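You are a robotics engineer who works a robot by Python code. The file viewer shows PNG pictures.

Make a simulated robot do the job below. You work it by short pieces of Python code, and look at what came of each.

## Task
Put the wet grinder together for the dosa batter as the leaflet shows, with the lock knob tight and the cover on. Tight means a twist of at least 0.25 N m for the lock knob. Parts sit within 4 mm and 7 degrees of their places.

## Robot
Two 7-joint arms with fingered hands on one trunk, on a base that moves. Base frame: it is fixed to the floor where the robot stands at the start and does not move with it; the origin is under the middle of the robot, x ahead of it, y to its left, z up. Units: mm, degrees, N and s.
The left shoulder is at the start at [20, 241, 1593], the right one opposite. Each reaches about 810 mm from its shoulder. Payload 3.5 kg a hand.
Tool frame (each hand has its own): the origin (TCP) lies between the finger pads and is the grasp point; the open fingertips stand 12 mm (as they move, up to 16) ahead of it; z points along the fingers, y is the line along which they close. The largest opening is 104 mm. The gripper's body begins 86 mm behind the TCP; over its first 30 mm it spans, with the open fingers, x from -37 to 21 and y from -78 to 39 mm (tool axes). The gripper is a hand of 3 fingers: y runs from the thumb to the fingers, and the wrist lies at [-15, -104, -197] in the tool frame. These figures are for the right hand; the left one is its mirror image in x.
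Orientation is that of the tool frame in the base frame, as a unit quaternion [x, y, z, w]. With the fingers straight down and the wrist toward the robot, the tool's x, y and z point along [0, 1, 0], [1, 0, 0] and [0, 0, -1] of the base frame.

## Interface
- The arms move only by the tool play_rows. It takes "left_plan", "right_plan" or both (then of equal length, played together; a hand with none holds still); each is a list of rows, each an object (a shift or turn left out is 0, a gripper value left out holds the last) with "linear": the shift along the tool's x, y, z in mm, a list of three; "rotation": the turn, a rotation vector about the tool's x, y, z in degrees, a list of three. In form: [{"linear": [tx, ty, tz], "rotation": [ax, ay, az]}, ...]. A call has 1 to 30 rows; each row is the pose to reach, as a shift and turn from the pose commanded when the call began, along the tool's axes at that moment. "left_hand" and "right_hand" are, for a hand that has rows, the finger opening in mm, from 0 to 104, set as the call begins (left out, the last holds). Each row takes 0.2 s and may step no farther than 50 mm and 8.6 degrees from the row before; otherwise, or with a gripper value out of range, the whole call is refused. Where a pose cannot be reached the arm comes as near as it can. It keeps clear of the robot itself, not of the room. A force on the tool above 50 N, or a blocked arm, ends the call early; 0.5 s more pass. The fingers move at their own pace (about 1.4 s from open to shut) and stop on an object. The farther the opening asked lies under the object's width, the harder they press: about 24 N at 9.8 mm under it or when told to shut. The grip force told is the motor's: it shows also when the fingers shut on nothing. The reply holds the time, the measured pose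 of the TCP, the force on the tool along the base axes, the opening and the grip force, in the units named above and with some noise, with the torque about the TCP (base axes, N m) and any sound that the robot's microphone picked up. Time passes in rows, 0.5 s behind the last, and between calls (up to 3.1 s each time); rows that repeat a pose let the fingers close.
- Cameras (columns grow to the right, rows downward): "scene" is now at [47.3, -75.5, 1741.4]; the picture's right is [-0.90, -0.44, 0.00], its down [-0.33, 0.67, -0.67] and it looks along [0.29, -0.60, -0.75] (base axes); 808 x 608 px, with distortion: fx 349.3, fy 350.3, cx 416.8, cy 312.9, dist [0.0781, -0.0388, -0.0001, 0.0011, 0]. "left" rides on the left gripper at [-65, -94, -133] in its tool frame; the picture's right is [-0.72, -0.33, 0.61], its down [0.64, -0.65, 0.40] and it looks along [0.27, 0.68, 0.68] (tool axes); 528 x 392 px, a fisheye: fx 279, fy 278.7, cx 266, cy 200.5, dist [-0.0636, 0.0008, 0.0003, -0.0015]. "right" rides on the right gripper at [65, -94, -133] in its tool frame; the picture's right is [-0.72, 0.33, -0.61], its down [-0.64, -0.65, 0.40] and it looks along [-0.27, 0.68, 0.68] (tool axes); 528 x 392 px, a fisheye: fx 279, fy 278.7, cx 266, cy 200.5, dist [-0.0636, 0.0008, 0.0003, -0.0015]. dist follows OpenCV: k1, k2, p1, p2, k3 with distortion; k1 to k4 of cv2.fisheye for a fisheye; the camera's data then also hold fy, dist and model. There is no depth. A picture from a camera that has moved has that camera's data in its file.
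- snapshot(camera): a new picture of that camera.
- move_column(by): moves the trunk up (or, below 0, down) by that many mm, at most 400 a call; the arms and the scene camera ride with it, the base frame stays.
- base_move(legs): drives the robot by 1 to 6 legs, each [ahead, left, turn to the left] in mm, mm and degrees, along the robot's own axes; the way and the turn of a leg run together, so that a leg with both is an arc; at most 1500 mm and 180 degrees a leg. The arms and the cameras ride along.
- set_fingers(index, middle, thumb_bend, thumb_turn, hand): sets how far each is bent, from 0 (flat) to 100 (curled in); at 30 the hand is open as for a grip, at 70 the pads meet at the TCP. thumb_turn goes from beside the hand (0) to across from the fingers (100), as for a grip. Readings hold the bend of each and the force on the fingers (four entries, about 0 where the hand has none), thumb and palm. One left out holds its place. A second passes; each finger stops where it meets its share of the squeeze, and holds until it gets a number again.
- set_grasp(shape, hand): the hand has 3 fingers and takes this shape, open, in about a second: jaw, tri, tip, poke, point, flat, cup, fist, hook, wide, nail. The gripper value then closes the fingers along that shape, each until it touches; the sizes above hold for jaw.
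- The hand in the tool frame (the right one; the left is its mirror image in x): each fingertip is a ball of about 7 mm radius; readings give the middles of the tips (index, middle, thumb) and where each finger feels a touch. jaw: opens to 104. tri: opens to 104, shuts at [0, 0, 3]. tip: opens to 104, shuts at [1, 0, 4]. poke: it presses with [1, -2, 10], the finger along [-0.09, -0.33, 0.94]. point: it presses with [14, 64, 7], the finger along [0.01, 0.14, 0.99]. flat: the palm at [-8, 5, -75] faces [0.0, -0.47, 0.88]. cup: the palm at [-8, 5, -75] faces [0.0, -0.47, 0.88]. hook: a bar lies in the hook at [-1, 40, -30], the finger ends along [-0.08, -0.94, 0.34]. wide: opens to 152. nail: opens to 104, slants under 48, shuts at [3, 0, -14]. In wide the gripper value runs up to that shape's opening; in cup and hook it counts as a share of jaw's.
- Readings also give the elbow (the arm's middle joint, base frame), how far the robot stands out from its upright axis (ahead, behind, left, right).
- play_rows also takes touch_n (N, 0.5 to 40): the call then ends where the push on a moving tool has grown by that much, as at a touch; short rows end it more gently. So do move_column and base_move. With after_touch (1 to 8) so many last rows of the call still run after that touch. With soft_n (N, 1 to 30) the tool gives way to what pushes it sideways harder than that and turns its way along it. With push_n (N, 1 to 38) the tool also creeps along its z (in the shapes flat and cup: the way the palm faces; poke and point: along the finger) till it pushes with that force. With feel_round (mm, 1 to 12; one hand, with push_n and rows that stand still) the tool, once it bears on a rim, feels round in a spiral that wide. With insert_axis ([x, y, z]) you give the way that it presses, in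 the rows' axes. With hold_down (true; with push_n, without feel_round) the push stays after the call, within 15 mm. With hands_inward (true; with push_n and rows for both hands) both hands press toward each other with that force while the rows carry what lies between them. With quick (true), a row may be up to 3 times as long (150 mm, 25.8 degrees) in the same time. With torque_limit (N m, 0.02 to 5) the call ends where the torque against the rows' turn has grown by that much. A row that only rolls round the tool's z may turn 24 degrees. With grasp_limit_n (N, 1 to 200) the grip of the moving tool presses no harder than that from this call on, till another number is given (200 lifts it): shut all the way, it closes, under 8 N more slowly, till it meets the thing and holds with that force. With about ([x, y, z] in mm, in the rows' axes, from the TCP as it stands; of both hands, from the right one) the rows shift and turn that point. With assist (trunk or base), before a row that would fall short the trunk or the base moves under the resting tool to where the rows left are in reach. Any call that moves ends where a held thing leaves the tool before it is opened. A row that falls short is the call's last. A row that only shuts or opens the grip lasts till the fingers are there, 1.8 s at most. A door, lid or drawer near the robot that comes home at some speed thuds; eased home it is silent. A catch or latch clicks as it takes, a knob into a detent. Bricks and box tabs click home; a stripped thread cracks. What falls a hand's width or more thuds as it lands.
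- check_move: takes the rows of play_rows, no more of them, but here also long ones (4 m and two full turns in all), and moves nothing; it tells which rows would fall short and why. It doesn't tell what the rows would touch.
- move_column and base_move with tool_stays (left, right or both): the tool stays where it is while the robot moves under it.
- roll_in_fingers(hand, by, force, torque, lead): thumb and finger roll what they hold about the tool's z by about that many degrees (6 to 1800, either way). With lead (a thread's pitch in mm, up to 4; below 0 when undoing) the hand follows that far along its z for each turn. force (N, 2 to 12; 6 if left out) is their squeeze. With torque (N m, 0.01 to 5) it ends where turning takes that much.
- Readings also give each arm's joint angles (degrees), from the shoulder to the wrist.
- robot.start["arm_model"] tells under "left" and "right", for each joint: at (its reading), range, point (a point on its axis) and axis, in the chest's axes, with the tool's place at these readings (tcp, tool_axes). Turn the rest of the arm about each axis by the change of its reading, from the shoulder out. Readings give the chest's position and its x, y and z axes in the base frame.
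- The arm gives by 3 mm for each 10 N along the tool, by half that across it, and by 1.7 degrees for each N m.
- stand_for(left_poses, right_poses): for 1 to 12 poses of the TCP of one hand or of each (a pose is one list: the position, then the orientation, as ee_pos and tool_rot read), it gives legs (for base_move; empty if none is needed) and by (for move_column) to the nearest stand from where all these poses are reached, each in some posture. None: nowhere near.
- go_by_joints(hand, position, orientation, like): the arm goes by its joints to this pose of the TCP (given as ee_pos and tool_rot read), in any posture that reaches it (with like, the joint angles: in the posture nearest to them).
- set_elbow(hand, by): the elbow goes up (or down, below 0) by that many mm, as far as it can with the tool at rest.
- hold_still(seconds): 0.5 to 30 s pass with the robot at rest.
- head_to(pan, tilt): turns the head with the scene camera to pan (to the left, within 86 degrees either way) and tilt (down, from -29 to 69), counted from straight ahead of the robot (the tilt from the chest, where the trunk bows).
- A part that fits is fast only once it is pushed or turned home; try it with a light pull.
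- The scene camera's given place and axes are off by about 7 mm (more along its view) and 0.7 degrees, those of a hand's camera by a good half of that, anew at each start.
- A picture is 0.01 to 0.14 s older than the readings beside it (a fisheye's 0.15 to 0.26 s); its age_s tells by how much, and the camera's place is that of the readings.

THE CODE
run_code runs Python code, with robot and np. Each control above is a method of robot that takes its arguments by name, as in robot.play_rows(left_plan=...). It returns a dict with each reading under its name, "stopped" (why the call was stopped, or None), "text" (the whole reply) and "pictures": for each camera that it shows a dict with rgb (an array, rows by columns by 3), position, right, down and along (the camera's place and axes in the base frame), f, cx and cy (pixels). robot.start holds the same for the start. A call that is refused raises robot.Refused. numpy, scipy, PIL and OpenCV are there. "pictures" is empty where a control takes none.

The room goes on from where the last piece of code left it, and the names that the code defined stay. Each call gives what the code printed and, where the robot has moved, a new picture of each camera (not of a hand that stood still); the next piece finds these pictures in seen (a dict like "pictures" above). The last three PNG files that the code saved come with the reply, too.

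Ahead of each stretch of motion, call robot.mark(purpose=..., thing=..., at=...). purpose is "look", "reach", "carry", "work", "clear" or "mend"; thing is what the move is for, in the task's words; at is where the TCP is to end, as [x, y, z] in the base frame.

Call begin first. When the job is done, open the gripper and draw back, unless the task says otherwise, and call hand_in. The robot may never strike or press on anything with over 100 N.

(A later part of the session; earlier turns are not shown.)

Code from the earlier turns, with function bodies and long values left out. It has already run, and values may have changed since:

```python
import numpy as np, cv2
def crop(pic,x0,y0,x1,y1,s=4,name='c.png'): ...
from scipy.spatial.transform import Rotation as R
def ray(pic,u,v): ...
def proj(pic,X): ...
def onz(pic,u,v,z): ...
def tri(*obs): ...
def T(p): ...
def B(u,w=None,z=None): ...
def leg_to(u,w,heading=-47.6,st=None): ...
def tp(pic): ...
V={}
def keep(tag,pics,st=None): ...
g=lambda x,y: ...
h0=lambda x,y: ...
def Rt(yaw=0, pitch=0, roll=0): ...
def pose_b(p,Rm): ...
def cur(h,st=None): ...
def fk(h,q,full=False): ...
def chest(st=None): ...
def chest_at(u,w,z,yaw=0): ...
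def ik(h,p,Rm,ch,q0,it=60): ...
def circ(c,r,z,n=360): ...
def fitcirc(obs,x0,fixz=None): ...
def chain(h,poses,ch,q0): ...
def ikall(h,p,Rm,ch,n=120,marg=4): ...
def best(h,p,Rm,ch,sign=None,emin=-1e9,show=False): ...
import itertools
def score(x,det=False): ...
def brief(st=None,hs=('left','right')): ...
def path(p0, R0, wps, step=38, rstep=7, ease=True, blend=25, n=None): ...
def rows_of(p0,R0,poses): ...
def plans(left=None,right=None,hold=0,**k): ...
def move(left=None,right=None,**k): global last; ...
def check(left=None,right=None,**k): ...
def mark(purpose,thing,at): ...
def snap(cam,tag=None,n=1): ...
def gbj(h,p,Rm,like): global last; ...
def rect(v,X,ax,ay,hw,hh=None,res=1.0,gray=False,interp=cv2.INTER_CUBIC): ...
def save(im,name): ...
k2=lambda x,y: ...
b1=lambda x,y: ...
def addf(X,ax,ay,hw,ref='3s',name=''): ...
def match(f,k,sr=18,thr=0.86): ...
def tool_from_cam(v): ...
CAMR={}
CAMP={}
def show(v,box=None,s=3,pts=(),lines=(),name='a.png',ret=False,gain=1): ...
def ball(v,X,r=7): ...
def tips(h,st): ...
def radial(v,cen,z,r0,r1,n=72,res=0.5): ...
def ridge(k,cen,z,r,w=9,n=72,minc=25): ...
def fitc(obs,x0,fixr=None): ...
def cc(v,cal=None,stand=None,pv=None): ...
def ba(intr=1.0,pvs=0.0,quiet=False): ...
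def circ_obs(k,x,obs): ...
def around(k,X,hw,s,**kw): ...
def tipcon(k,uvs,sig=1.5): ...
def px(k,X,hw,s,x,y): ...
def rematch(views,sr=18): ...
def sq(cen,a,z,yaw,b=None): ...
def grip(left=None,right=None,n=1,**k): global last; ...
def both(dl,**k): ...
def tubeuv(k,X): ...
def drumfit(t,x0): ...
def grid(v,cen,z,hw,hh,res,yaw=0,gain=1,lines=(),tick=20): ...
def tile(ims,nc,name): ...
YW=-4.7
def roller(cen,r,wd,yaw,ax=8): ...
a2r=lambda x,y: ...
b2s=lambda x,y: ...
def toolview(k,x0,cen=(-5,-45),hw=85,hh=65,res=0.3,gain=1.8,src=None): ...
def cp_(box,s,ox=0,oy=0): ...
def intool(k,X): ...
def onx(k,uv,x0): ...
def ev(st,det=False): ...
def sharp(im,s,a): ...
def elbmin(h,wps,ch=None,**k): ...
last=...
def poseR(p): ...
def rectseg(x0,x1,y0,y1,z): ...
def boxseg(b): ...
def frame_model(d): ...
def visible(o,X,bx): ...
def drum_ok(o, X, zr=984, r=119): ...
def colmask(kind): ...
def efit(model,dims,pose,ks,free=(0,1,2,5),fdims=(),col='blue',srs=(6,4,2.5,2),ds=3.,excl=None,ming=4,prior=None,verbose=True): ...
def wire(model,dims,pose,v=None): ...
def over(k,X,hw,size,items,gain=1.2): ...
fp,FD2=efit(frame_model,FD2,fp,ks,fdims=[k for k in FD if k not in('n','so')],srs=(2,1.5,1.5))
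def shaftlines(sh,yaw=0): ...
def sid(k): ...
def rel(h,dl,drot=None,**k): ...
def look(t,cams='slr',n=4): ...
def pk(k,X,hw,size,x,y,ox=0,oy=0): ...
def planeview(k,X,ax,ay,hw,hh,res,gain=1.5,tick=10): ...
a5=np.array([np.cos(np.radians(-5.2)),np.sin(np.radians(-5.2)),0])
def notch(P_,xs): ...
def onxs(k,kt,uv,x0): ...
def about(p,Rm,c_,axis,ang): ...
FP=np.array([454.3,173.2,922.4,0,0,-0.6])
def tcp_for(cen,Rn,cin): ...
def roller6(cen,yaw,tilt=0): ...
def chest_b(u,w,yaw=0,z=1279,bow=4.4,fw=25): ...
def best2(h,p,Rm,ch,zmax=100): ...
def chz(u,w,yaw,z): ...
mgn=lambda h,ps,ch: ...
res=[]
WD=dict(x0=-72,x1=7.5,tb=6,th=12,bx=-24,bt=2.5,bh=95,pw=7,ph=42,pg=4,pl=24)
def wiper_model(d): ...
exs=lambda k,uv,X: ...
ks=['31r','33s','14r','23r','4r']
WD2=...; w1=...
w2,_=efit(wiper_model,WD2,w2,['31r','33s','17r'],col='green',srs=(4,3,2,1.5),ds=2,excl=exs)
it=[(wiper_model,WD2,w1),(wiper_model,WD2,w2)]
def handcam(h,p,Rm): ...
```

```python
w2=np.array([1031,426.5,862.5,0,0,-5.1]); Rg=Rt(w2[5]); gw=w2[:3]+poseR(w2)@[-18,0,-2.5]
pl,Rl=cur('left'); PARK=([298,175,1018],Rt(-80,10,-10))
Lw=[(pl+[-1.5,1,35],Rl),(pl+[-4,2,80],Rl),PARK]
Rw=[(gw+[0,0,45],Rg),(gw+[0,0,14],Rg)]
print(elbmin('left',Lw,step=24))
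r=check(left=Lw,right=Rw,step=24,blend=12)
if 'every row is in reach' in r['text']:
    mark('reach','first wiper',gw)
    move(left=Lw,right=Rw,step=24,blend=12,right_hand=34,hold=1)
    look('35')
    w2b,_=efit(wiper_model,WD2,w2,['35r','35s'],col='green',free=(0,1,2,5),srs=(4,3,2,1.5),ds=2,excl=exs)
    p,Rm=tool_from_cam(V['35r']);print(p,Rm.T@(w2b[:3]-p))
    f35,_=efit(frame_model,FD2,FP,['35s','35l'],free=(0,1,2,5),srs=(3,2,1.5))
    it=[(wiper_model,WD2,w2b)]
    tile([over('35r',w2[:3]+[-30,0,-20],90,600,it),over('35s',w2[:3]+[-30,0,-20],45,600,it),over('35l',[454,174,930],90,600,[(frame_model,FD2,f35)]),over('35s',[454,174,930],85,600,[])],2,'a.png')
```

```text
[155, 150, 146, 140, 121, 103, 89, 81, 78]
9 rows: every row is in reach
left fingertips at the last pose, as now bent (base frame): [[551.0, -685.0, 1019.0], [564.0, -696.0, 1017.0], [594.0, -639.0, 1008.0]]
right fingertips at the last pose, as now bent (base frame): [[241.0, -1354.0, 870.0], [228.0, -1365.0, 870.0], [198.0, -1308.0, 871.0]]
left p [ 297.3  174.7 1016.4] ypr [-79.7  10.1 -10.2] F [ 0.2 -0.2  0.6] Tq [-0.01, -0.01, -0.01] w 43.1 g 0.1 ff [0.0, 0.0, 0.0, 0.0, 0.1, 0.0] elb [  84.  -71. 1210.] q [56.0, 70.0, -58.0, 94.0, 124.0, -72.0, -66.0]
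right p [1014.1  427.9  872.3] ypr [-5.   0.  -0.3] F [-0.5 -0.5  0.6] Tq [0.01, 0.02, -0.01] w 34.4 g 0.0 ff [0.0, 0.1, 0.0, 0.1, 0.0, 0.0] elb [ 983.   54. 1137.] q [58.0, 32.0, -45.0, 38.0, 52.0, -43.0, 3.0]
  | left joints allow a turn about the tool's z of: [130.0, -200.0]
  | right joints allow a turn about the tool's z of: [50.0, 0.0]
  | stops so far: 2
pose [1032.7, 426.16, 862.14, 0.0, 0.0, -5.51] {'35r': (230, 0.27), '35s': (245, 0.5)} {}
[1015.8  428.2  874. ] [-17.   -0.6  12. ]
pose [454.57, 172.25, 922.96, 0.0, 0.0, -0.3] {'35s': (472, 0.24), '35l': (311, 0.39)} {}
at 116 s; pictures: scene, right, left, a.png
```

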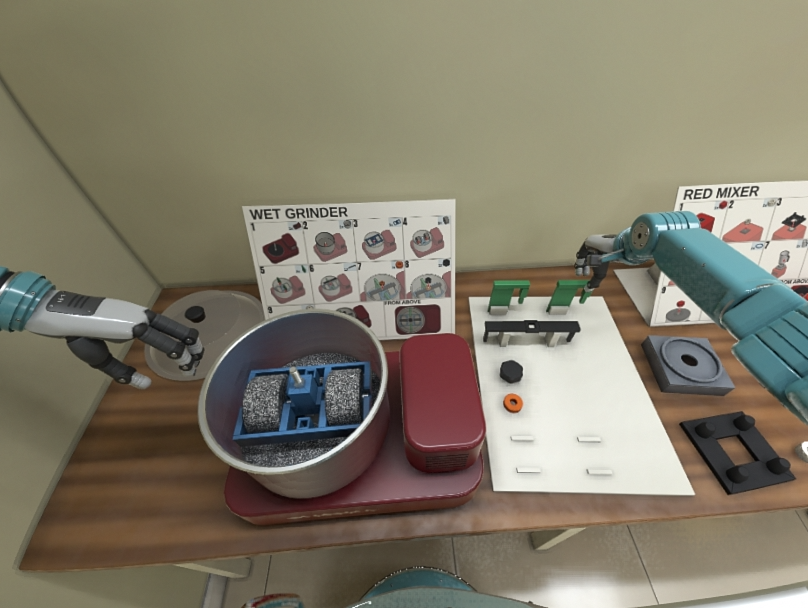

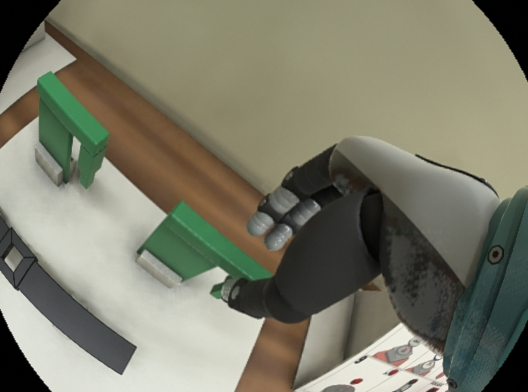

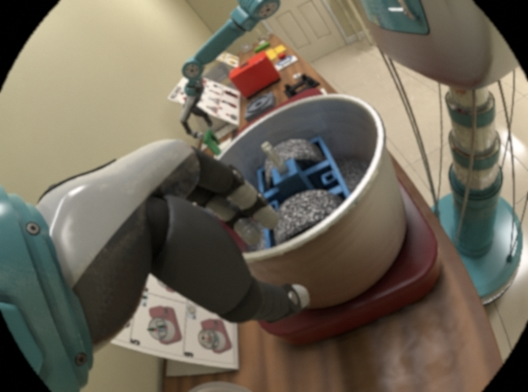

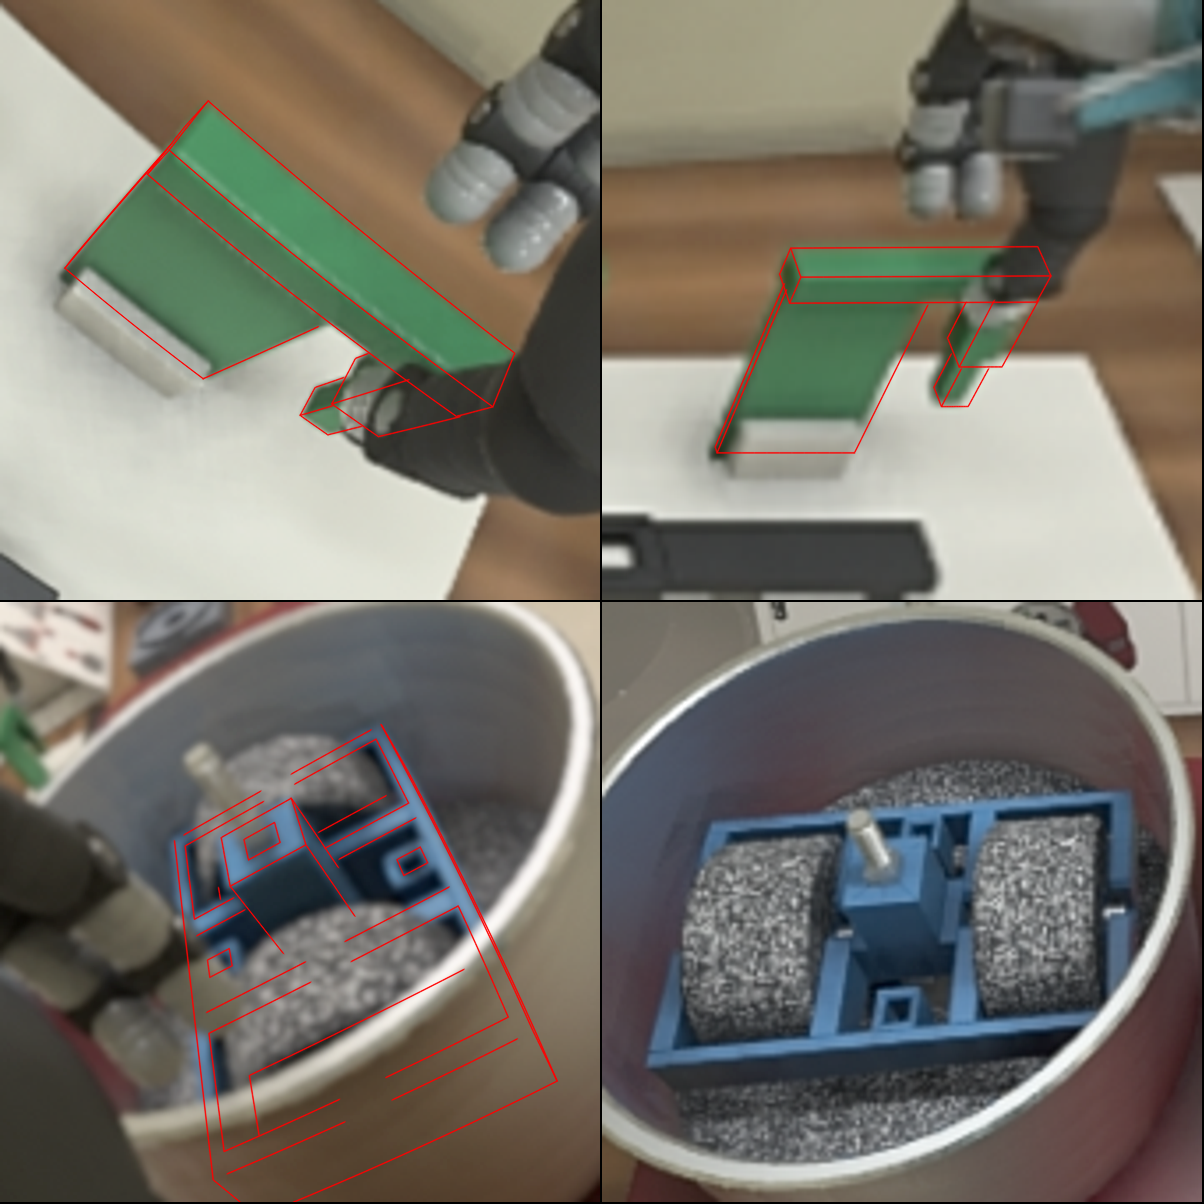

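```python
rel('right',[[0,-0.3,-14.3]],step=8)
grip(right=0,n=2); print(last['right_fingertips'])
look('36','sr')
w36,_=efit(wiper_model,WD2,w2b,['36r'],col='green',free=(0,1,2,3,4,5),srs=(4,3,2,1.5),ds=2,excl=exs)
p,Rm=tool_from_cam(V['36r']);print(p,Rm.T@(w36[:3]-p))
tile([over('36r',w2[:3]+[-30,0,-20],90,600,[(wiper_model,WD2,w36)]),over('36s',w2[:3]+[-30,0,-20],45,600,[(wiper_model,WD2,w36)])],2,'a.png')
```

```text
right p [1013.   428.8  859.5] ypr [-5.  -0.1 -0.2] F [0.1 0.3 0.2] Tq [0.01, 0.02, 0.0] w 34.4 g 0.0 ff [0.0, 0.0, 0.0, 0.1, 0.1, 0.0] elb [ 970.   62. 1139.] q [59.0, 30.0, -45.0, 32.0, 53.0, -40.0, -1.0]
  | right joints allow a turn about the tool's z of: [50.0, 0.0]
  | stops so far: 2
right p [1013.5  428.7  859.6] ypr [-5.  -0.1 -0.2] F [-0.5  0.2  0.3] Tq [0.04, -0.01, -0.02] w 8.8 g 24.3 ff [14.2, 9.1, 0.1, 0.0, 23.0, 0.0] elb [ 970.   62. 1139.] q [59.0, 30.0, -45.0, 32.0, 53.0, -40.0, -1.0]
  | left_mean force: [-0.01, -0.07, -0.35]
  | right_mean force: [0.04, 0.07, 0.21]
  | right_touch: [[7.4, 5.9, 4.6], [-11.0, 6.0, 3.6], [1.3, -7.5, 3.0]]
  | right joints allow a turn about the tool's z of: [50.0, 0.0]
  | stops so far: 2
[[7.2, 10.4, 4.0], [-11.1, 11.6, 4.7], [1.3, -12.4, 2.5]]
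pose [1032.04, 427.59, 864.2, -1.4, 0.52, -4.29] {'36r': (211, 0.26)} {}
[1014.1  428.8  860.5] [-18.    0.3  -3.6]
at 119 s; pictures: scene, right, a.png
```

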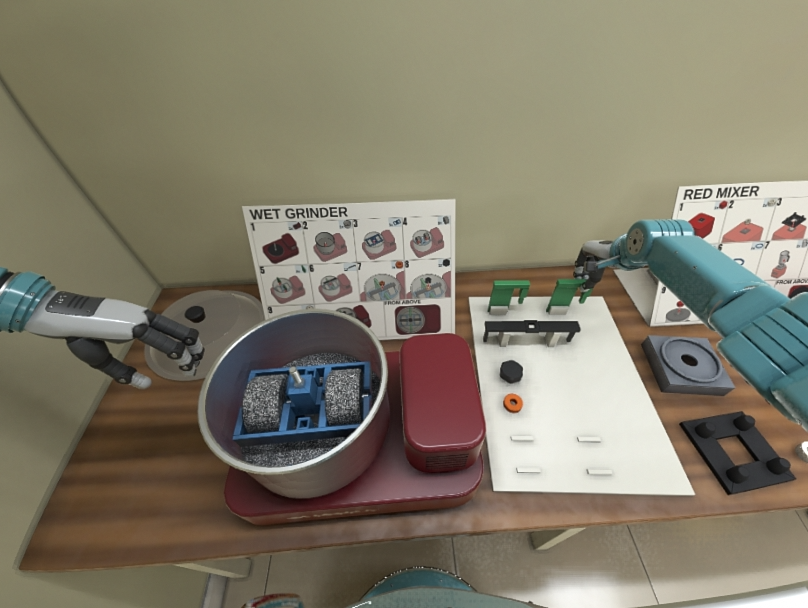

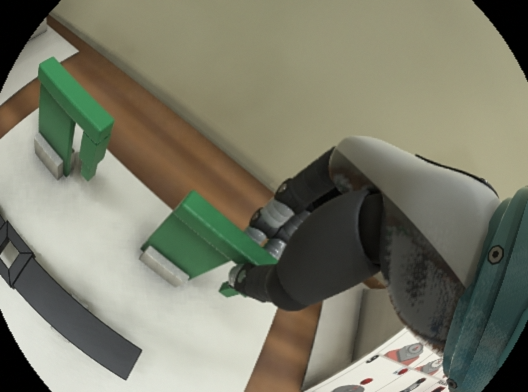

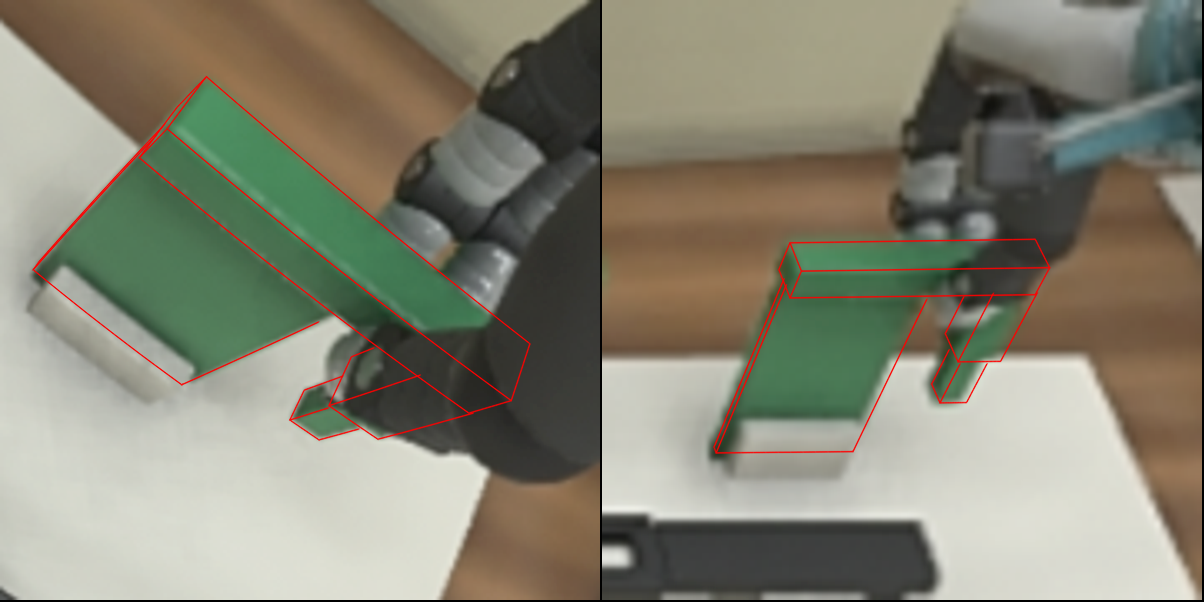

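```python
FP=np.array([454.4,173.0,922.5,0,0,-0.5]); fa=poseR(FP)[:,0]; fb=poseR(FP)[:,1]; sockN=FP[:3]-fb*41.7; sockF=FP[:3]+fb*41.7
def inhand(k,pose): p,Rm=tool_from_cam(V[k]); return Rm.T@(pose[:3]-p),Rm.T@poseR(pose)
def tool_for(ih,pos,Robj): Rm=Robj@ih[1].T; return np.array(pos,float)-Rm@ih[0],Rm
def objpose(k,ih):
    p,Rm=tool_from_cam(V[k]); e_=R.from_matrix(Rm@ih[1]).as_euler('ZYX',degrees=True); return np.r_[p+Rm@ih[0],e_[2],e_[1],e_[0]]
ih=inhand('36r',np.array([1032,427.2,863.3,-0.5,0.2,-4.8]))
Ro=poseR([0,0,0,0,0,89.5]); tp_,tR=tool_for(ih,sockN+[0,0,66.5+12],Ro); print(tp_)
p,Rm=cur('right')
Rw=[(p+[0,0,75],Rm),([860,300,1045],Rt(30)),([640,150,1092],Rt(72)),([tp_[0]+6,tp_[1]+2,1092],tR),([tp_[0],tp_[1]+1,1060],tR),(tp_,tR)]
r=check(right=Rw,step=36,blend=20)
if 'every row is in reach' in r['text']:
    mark('carry','first wiper',tp_-[0,0,35])
    move(right=Rw,step=36,blend=20,hold=1)
    look('37',n=6)
    w37,_=efit(wiper_model,WD2,objpose('37r',ih),['37r','37s','37l'],col='green',free=(0,1,2,3,4,5),srs=(4,3,2,1.5),ds=2)
    f37,_=efit(frame_model,FD2,FP,['37s','37r','37l'],free=(0,1,2,5),srs=(3,2,1.5))
    pegb=lambda w:w[:3]+poseR(w)@[0,0,-66.5]
    for k in('37r','37s','37l'):
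        a_,_=efit(wiper_model,WD2,w37,[k],col='green',free=(0,1),srs=(2,1.5),ds=2,verbose=False);b_,_=efit(frame_model,FD2,f37,[k],free=(0,1),srs=(2,1.5),verbose=False)
        print(k,'peg-socket',pegb(a_)-(b_[:3]+poseR(b_)@[0,-41.7,0]))
    it=[(wiper_model,WD2,w37),(frame_model,FD2,f37)]
    tile([over('37r',sockN+[0,-15,30],80,600,it,1.5),over('37s',sockN+[0,-15,30],50,600,it,1.5),over('37l',sockN+[0,-15,30],55,600,it,1.5)],2,'a.png')
```

```text
[453.8 113.3 998.1]
26 rows: every row is in reach
right fingertips at the last pose, as now bent (base frame): [[422.0, -711.0, 996.0], [435.0, -725.0, 996.0], [409.0, -732.0, 997.0]]
right p [ 453.4  113.9 1000.3] ypr [89.2  0.7 -0.5] F [ 1.1 -0.2 -0.6] Tq [0.03, 0.02, 0.02] w 7.2 g 23.9 ff [15.2, 10.6, 0.0, 0.0, 24.0, 0.0] elb [ 827.   86. 1120.] q [62.0, 3.0, -72.0, 100.0, 60.0, -71.0, -2.0]
  | right_touch: [[0.7, 6.6, 2.9], [-10.2, 6.1, 4.3], [-3.2, -8.1, 3.1]]
  | right joints allow a turn about the tool's z of: [110.0, -80.0]
  | stops so far: 2
pose [454.3, 135.93, 1006.12, -3.52, 0.23, 87.88] {'37r': (237, 0.42), '37s': (185, 0.31), '37l': (156, 0.42)} {}
pose [455.31, 173.38, 919.91, 0.0, 0.0, -0.19] {'37s': (264, 0.45), '37r': (208, 0.33), '37l': (175, 0.54)} {}
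37r peg-socket [ 2.8  4.3 19.8]
37s peg-socket [ 4.4  2.5 19.8]
37l peg-socket [ 2.8  2.9 19.8]
at 125 s; pictures: scene, right, a.png
```

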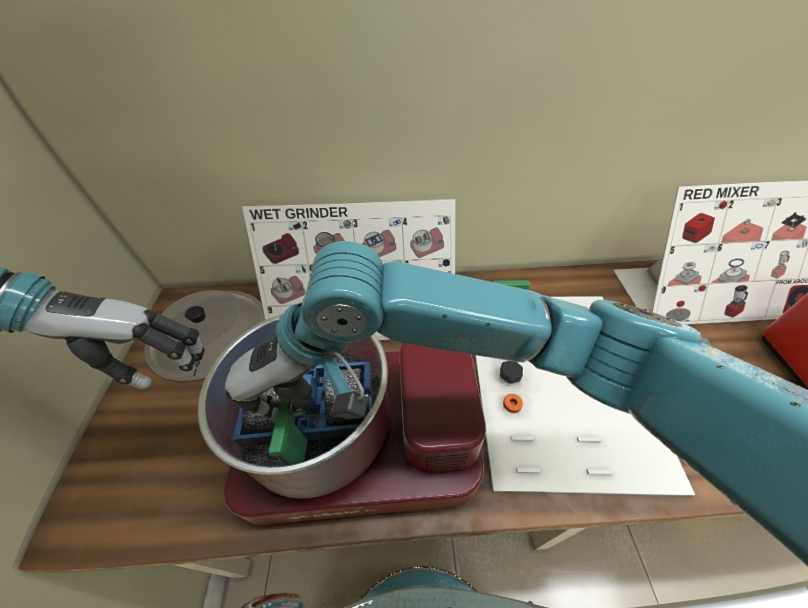

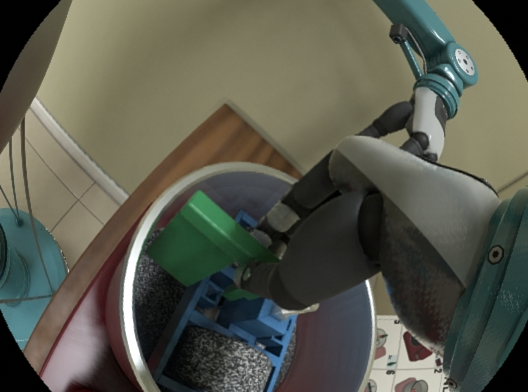

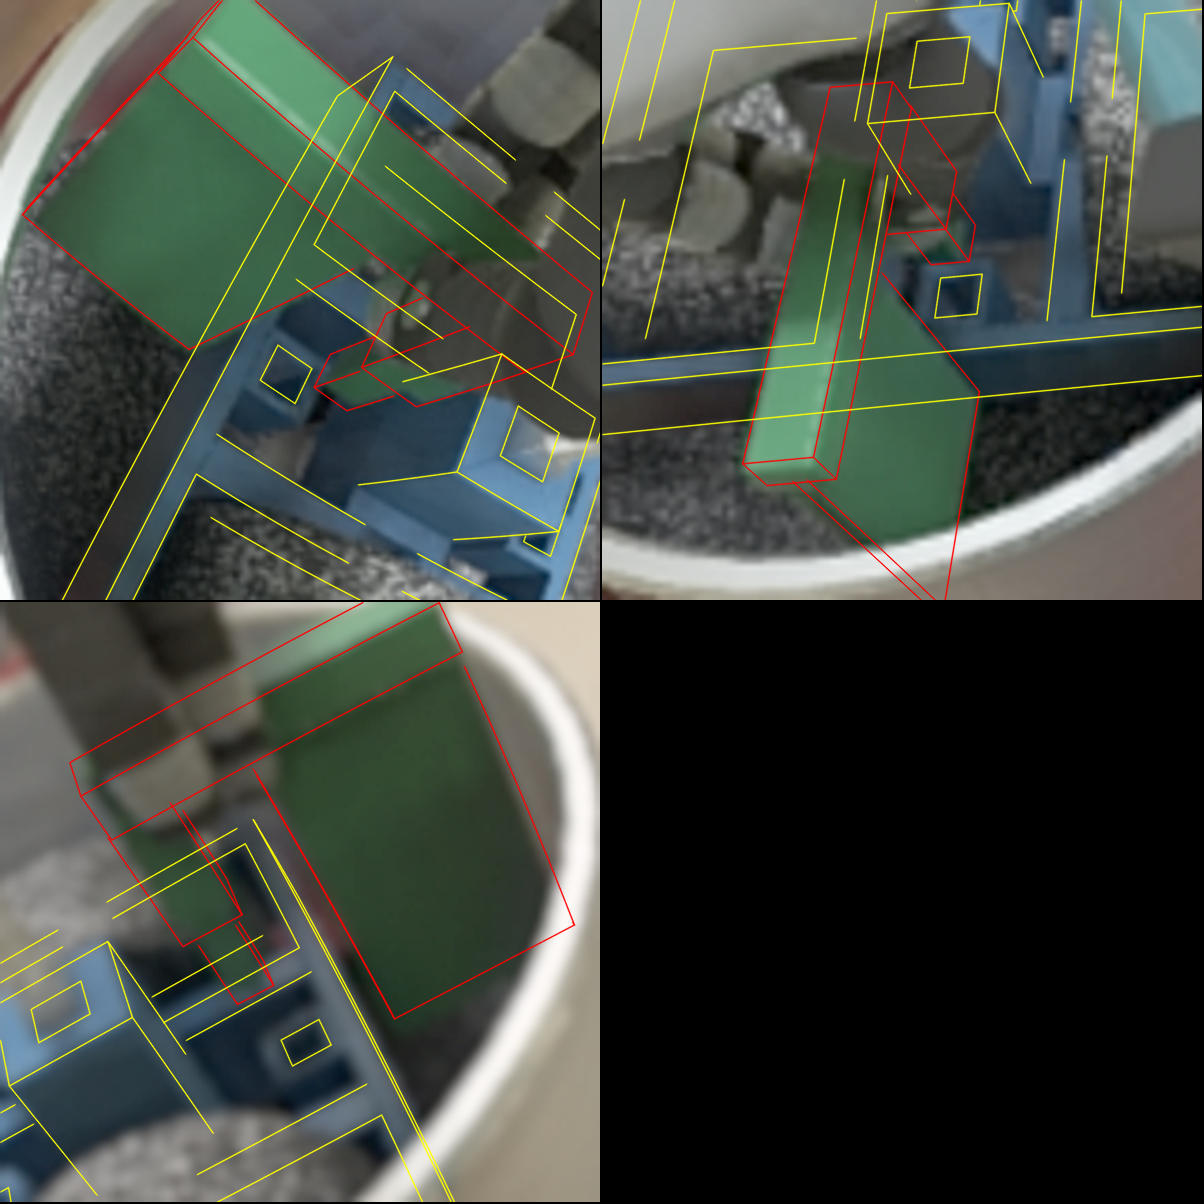

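```python
print(last['right_fingertips'],last['right_bend'])
w37,WD3=efit(wiper_model,WD2,w37,['37r','37s','37l'],col='green',free=(0,1,2,3,4,5),fdims=['bh','bt'],srs=(4,3,2,1.5),ds=1.5)
print(inhand('37r',w37)[0],R.from_matrix(inhand('37r',w37)[1]@ih[1].T).as_rotvec(degrees=True),ih[0])
f37,_=efit(frame_model,FD2,FP,['37s','37r','37l'],free=(0,1,5),srs=(3,2,1.5))
def rel_report(t,w,f,sy,cams='rsl'):
    for k in [t+c_ for c_ in cams]:
        a_,_=efit(wiper_model,WD3,w,[k],col='green',free=(0,1),srs=(2,1.5),ds=1.5,verbose=False);b_,_=efit(frame_model,FD2,f,[k],free=(0,1),srs=(2,1.5),verbose=False)
        print(k,'peg',pegb(a_),'peg-socket',pegb(a_)-(b_[:3]+poseR(b_)@[0,sy,0]))
rel_report('37',w37,f37,-41.7)
def sockl(f,sy): return [np.array([[a,sy+b,0] for a,b in[(-5,-5),(5,-5),(5,5),(-5,5),(-5,-5)]])@poseR(f).T+f[:3]]
it=[(wiper_model,WD3,w37),sockl(f37,-41.7)]
tile([over('37r',sockN+[0,-15,45],90,600,it,1.7),over('37r',sockN+[0,0,10],30,600,it,1.9),over('37s',sockN+[0,0,10],20,600,it,1.9),over('37l',sockN+[0,0,10],22,600,it,1.9)],2,'a.png')
```

```text
[[1.1, 9.9, 2.3], [-10.9, 9.8, 3.5], [-2.8, -12.0, 1.7]] [68.0, 68.0, 66.0, 100.0]
pose [455.15, 135.67, 1007.24, -1.24, -0.98, 87.1] {'37r': (362, 0.39), '37s': (263, 0.25), '37l': (202, 0.49)} {'bh': 104.1, 'bt': 1.7}
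[-20.1  -0.5  -6.5] [ 1.5 -1.   2. ] [-18.   -0.   -2.7]
pose [454.4, 172.57, 922.5, 0.0, 0.0, -0.33] {'37s': (279, 0.36), '37r': (132, 0.55), '37l': (166, 0.63)} {}
37r peg [456.5 137.  940.8] peg-socket [ 0.7  6.1 18.3]
37s peg [456.8 135.9 940.8] peg-socket [ 2.4  5.6 18.3]
37l peg [457.1 135.9 940.8] peg-socket [ 4.6  4.1 18.3]
at 125 s; pictures: a.png
```

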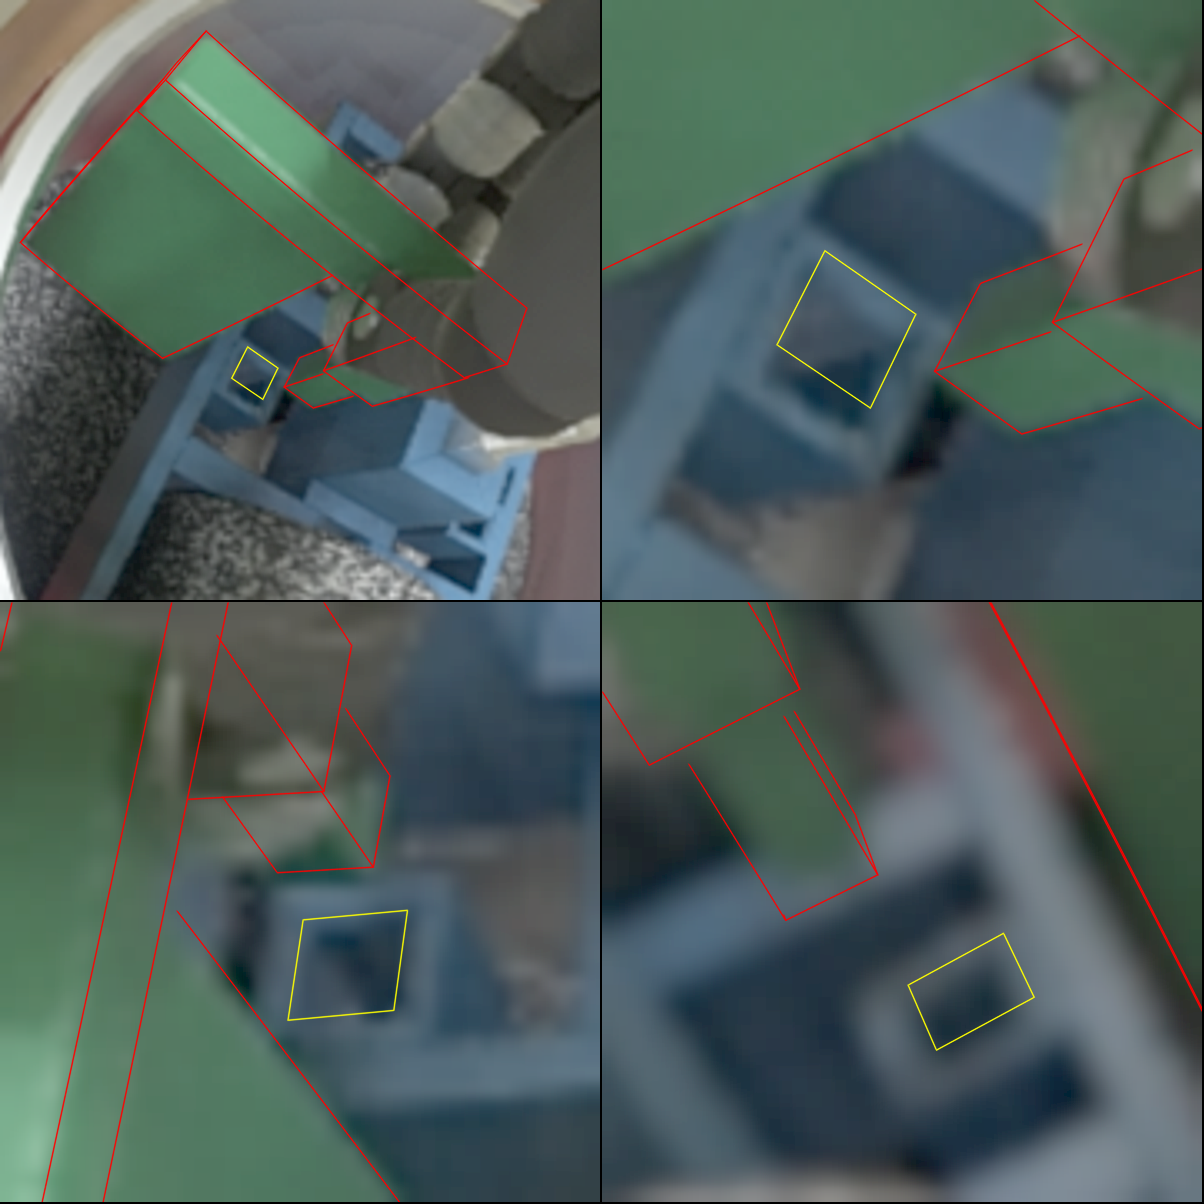

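```python
def correct(h,pose,point,goal_point,goalR,k=None):
    # rigid motion that takes the held thing's point and axes to the goal, applied to the measured tool pose
    p,Rm=cur(h); pc=tool_from_cam(V[k])[0] if k else p
    Q=goalR@poseR(pose).T; return p+(np.array(goal_point)+Q@(pc-point)-pc),Q@Rm
pb=np.array([456.5,136.,941.5]); w37c=np.r_[w37[:3],-1.6,-.8,87.3]
q,Rq=correct('right',w37c,pb,pb+[-1.8,-4.8,-15.5],poseR([0,0,0,0,0,89.6]),'37r')
move(right=[(q+[0,0,7],Rq),(q,Rq)],step=5,rstep=2,blend=2,touch_n=3,hold=1)
look('38',n=8)
ih=inhand('37r',w37)
w38,_=efit(wiper_model,WD3,objpose('38r',ih),['38r','38s','38l'],col='green',free=(0,1,2,3,4,5),srs=(3,2,1.5),ds=1.5)
f38,_=efit(frame_model,FD2,FP,['38s','38r','38l'],free=(0,1,5),srs=(3,2,1.5))
rel_report('38',w38,f38,-41.7)
it=[(wiper_model,WD3,w38),sockl(f38,-41.7)]
tile([over(k,sockN+[0,0,5],hw,400,i_,1.9) for i_ in(it,[]) for k,hw in(('38r',25),('38s',16),('38l',18))],3,'a.png')
```

```text
right p [455.  111.1 984.5] ypr [91.2  2.1  0.1] F [ 0.2 -0.6 -0.7] Tq [0.01, -0.02, -0.02] w 7.1 g 24.1 ff [11.2, 10.2, 0.0, 0.0, 21.4, 0.1] elb [ 836.   82. 1111.] q [60.0, 4.0, -73.0, 99.0, 61.0, -68.0, -7.0]
  | right_touch: [[6.7, 4.4, 3.0], [-12.2, 7.2, 4.4], [-4.5, -8.5, 3.2]]
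  | right joints allow a turn about the tool's z of: [90.0, -80.0]
  | stops so far: 2
pose [454.37, 131.54, 993.56, 1.28, -1.81, 93.15] {'38r': (120, 0.49), '38s': (162, 0.51), '38l': (148, 0.39)} {}
pose [454.3, 173.25, 922.5, 0.0, 0.0, -0.07] {'38s': (238, 0.58), '38r': (179, 0.26), '38l': (174, 0.48)} {}
38r peg [452.9 133.5 927.1] peg-socket [-1.4  1.8  4.6]
38s peg [453.1 133.5 927.1] peg-socket [-1.6  3.2  4.6]
38l peg [452.7 133.6 927.1] peg-socket [-0.3  1.8  4.6]
at 126 s; pictures: scene, right, a.png
```

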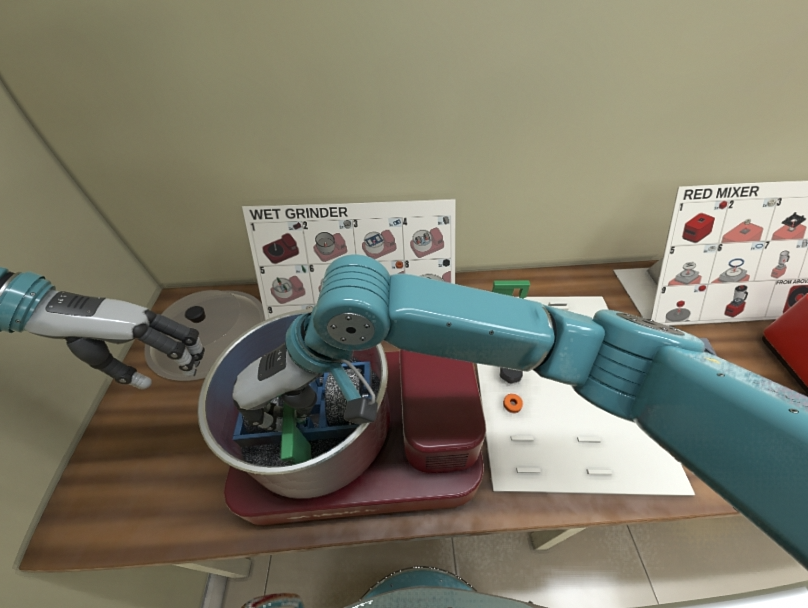

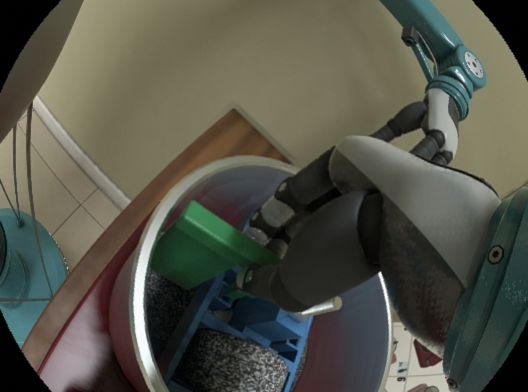

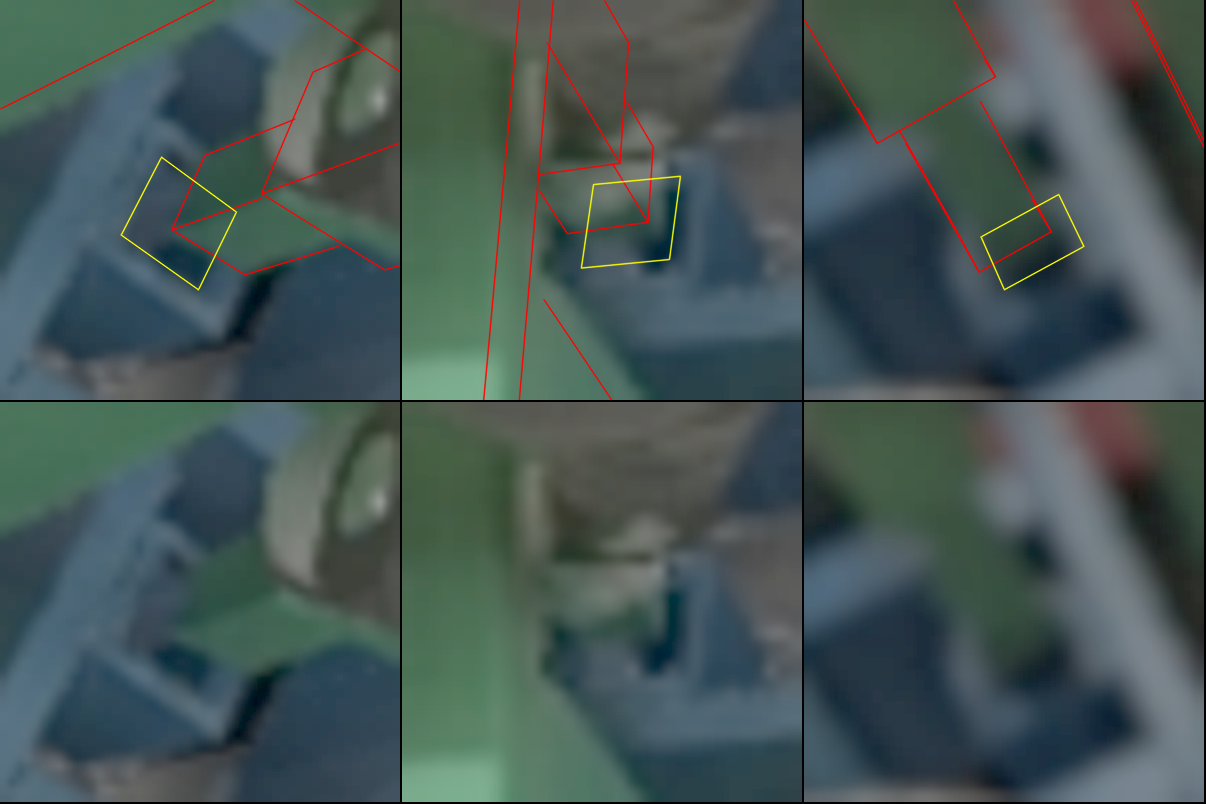

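```python
print(last['right_fingertips'],last['right_bend'])
o38=V['38r']['rgb'].astype(float); look('38',n=6); print(np.abs(o38-V['38r']['rgb']).mean())
w38,_=efit(wiper_model,WD3,w38,['38r','38s','38l'],col='green',free=(0,1,2,3,4,5),srs=(9,7,5,3,2,1.5),ds=1.5)
print(pegb(w38),inhand('38r',w38)[0])
it=[(wiper_model,WD3,w38),sockl(f38,-41.7)]
tile([over('38r',sockN+[0,-15,45],90,620,it,1.7),over('38s',sockN+[0,-15,40],45,620,it,1.7),over('38l',sockN+[0,-15,35],50,620,it,1.7),over('38r',sockN+[0,-15,45],90,620,[],1.7)],2,'a.png')
```

```text
[[6.3, 9.0, 4.0], [-12.3, 11.0, 4.0], [-3.7, -12.6, 2.3]] [69.0, 67.0, 66.0, 100.0]
1.7897034760874047
pose [451.18, 133.8, 991.56, -0.82, -0.56, 98.15] {'38r': (332, 0.42), '38s': (234, 0.52), '38l': (124, 0.42)} {}
[452.  134.6 925.1] [-21.4   2.1  -6.2]
at 126 s; pictures: a.png
```

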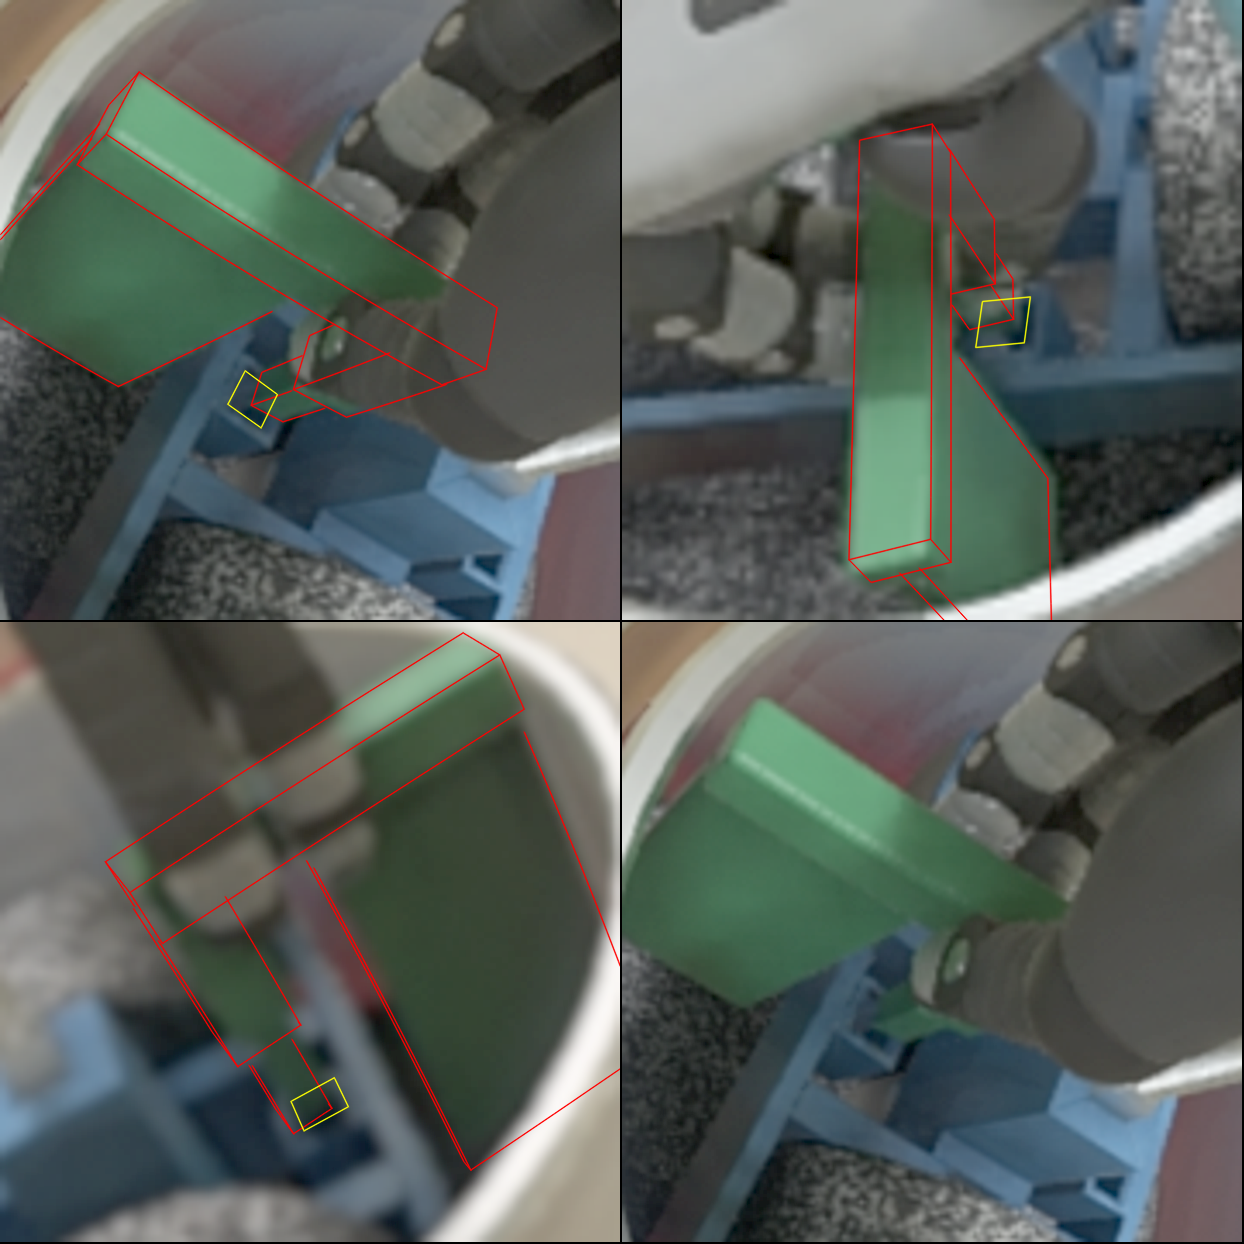

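```python
o38=V['38r']['rgb'].astype(float); look('39',n=6); print(np.abs(o38-V['39r']['rgb']).mean(), V['38r']['position'],V['39r']['position'])
w39,_=efit(wiper_model,WD3,w38,['39r','39s','39l'],col='green',free=(0,1,2,3,4,5),srs=(5,3,2,1.5),ds=1.5)
print(pegb(w39),inhand('39r',w39)[0]); print(last['text'])
```

```text
1.820539579468151 [ 554.3   49.2 1114.5] [ 554.3   49.2 1114.5]
pose [451.16, 133.74, 991.66, -0.87, -0.66, 98.17] {'39r': (337, 0.41), '39s': (234, 0.47), '39l': (116, 0.39)} {}
[452.  134.6 925.2] [-21.3   2.1  -6.3]
clock: 125.9
left_ee_pos: [576.1, -663.1, 1016.5]
left_tool_rot: [0.938, -0.325, -0.109, 0.057]
left_wrist_force: [-0.5, -1.0, 0.0]
left_wrist_torque: [0.03, 0.04, -0.01]
left_gripper_width: 43.1
left_grasp_force: 0.0
left_shape: jaw
left_bend: [52.0, 52.0, 54.0, 100.0]
left_finger forces: [0.0, 0.1, 0.0, 0.0, 0.0, 0.0]
left_fingertips: [[-5.9, 30.5, 4.7], [11.1, 30.6, 3.5], [0.8, -31.2, 3.3]]
left_joint angles: [55.4, 70.4, -57.7, 94.8, 124.5, -72.1, -65.9]
left_elbow: [572.4, -338.0, 1209.0]
right_ee_pos: [416.9, -722.4, 984.5]
right_tool_rot: [0.394, 0.919, 0.017, 0.006]
right_wrist_force: [-0.5, 0.3, -0.7]
right_wrist_torque: [-0.02, 0.01, -0.02]
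right_gripper_width: 7.1
right_grasp_force: 24.1
right_shape: jaw
right_bend: [69.0, 67.0, 66.0, 100.0]
right_finger forces: [11.2, 10.2, 0.0, 0.0, 21.4, 0.1]
right_fingertips: [[6.3, 9.0, 4.0], [-12.3, 11.0, 4.0], [-3.7, -12.6, 2.3]]
right_touch: [[6.7, 4.4, 3.0], [-12.2, 7.2, 4.4], [-4.5, -8.5, 3.2]]
right_joint angles: [59.7, 4.4, -72.8, 99.3, 61.1, -68.1, -6.6]
right_elbow: [115.6, -957.6, 1111.1]
right joints allow a turn about the tool's z of: [90.0, -80.0]
trunk travel left (down, up): [-373.0, 381.0]
robot x, y, heading: [87.8, -573.8, -47.4]
stands out: [464.0, 240.0, 583.0, 303.0]
chest position: [104.6, -592.8, 1279.4]
chest axes: [[0.6751, -0.7338, -0.0762], [0.7359, 0.6771, 0.0], [0.0516, -0.0561, 0.9971]]
head pan, tilt: [-5.0, 49.9]
stops so far: 2
at 126 s; pictures: none, as the robot has not moved
```

```python
pb=pegb(w39)
q,Rq=correct('right',w39,pb,pb+[2.4,-3.0,0],poseR([0,0,0,0,0,90.0]),'39r')
move(right=[(q,Rq),(q+[0,0,-30],Rq)],step=3,rstep=3,blend=.3,touch_n=4)
print(last['right_fingertips'])
look('40',n=6)
ih=inhand('39r',w39)
w40,_=efit(wiper_model,WD3,objpose('40r',ih),['40r','40s','40l'],col='green',free=(0,1,2,3,4,5),srs=(8,5,3,2,1.5),ds=1.5)
print(pegb(w40))
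it=[(wiper_model,WD3,w40),sockl(f38,-41.7)]
tile([over('40r',sockN+[0,-15,30],80,620,it,1.7),over('40s',sockN+[0,-15,25],45,620,it,1.7),over('40l',sockN+[0,-15,20],45,620,it,1.7),over('40r',sockN+[0,0,5],30,620,[],1.9)],2,'a.png')
```

```text
STOPPED: stopped in row 7 (right hand): the force on the tool changed by as much as was asked; the commanded pose now lies on the row's line, as far along as the tool got
right p [454.7 108.6 983.4] ypr [83.3  3.1  1.1] F [-0.5  0.2  0.6] Tq [0.03, 0.0, 0.0] w 7.1 g 24.3 ff [14.4, 7.5, 0.1, 0.0, 21.8, 0.0] elb [ 836.   73. 1102.] q [57.0, 5.0, -73.0, 103.0, 54.0, -68.0, 4.0]
  | right_touch: [[6.8, 6.4, 4.0], [-11.2, 5.1, 2.7], [0.1, -8.7, 3.4]]
  | right joints allow a turn about the tool's z of: [80.0, -100.0]
  | stops so far: 2
  | stopped in row 7 (right hand): the force on the tool changed by as much as was asked; the commanded pose now lies on the row's line, as far along as the tool got
[[5.8, 10.8, 4.4], [-11.7, 9.3, 2.8], [0.2, -12.8, 3.6]]
pose [459.33, 127.2, 988.64, 0.61, -3.33, 75.8] {'40r': (245, 0.31), '40s': (185, 0.29), '40l': (100, 0.33)} {}
[459.6 131.1 922.3]
at 128 s; pictures: scene, right, a.png
```

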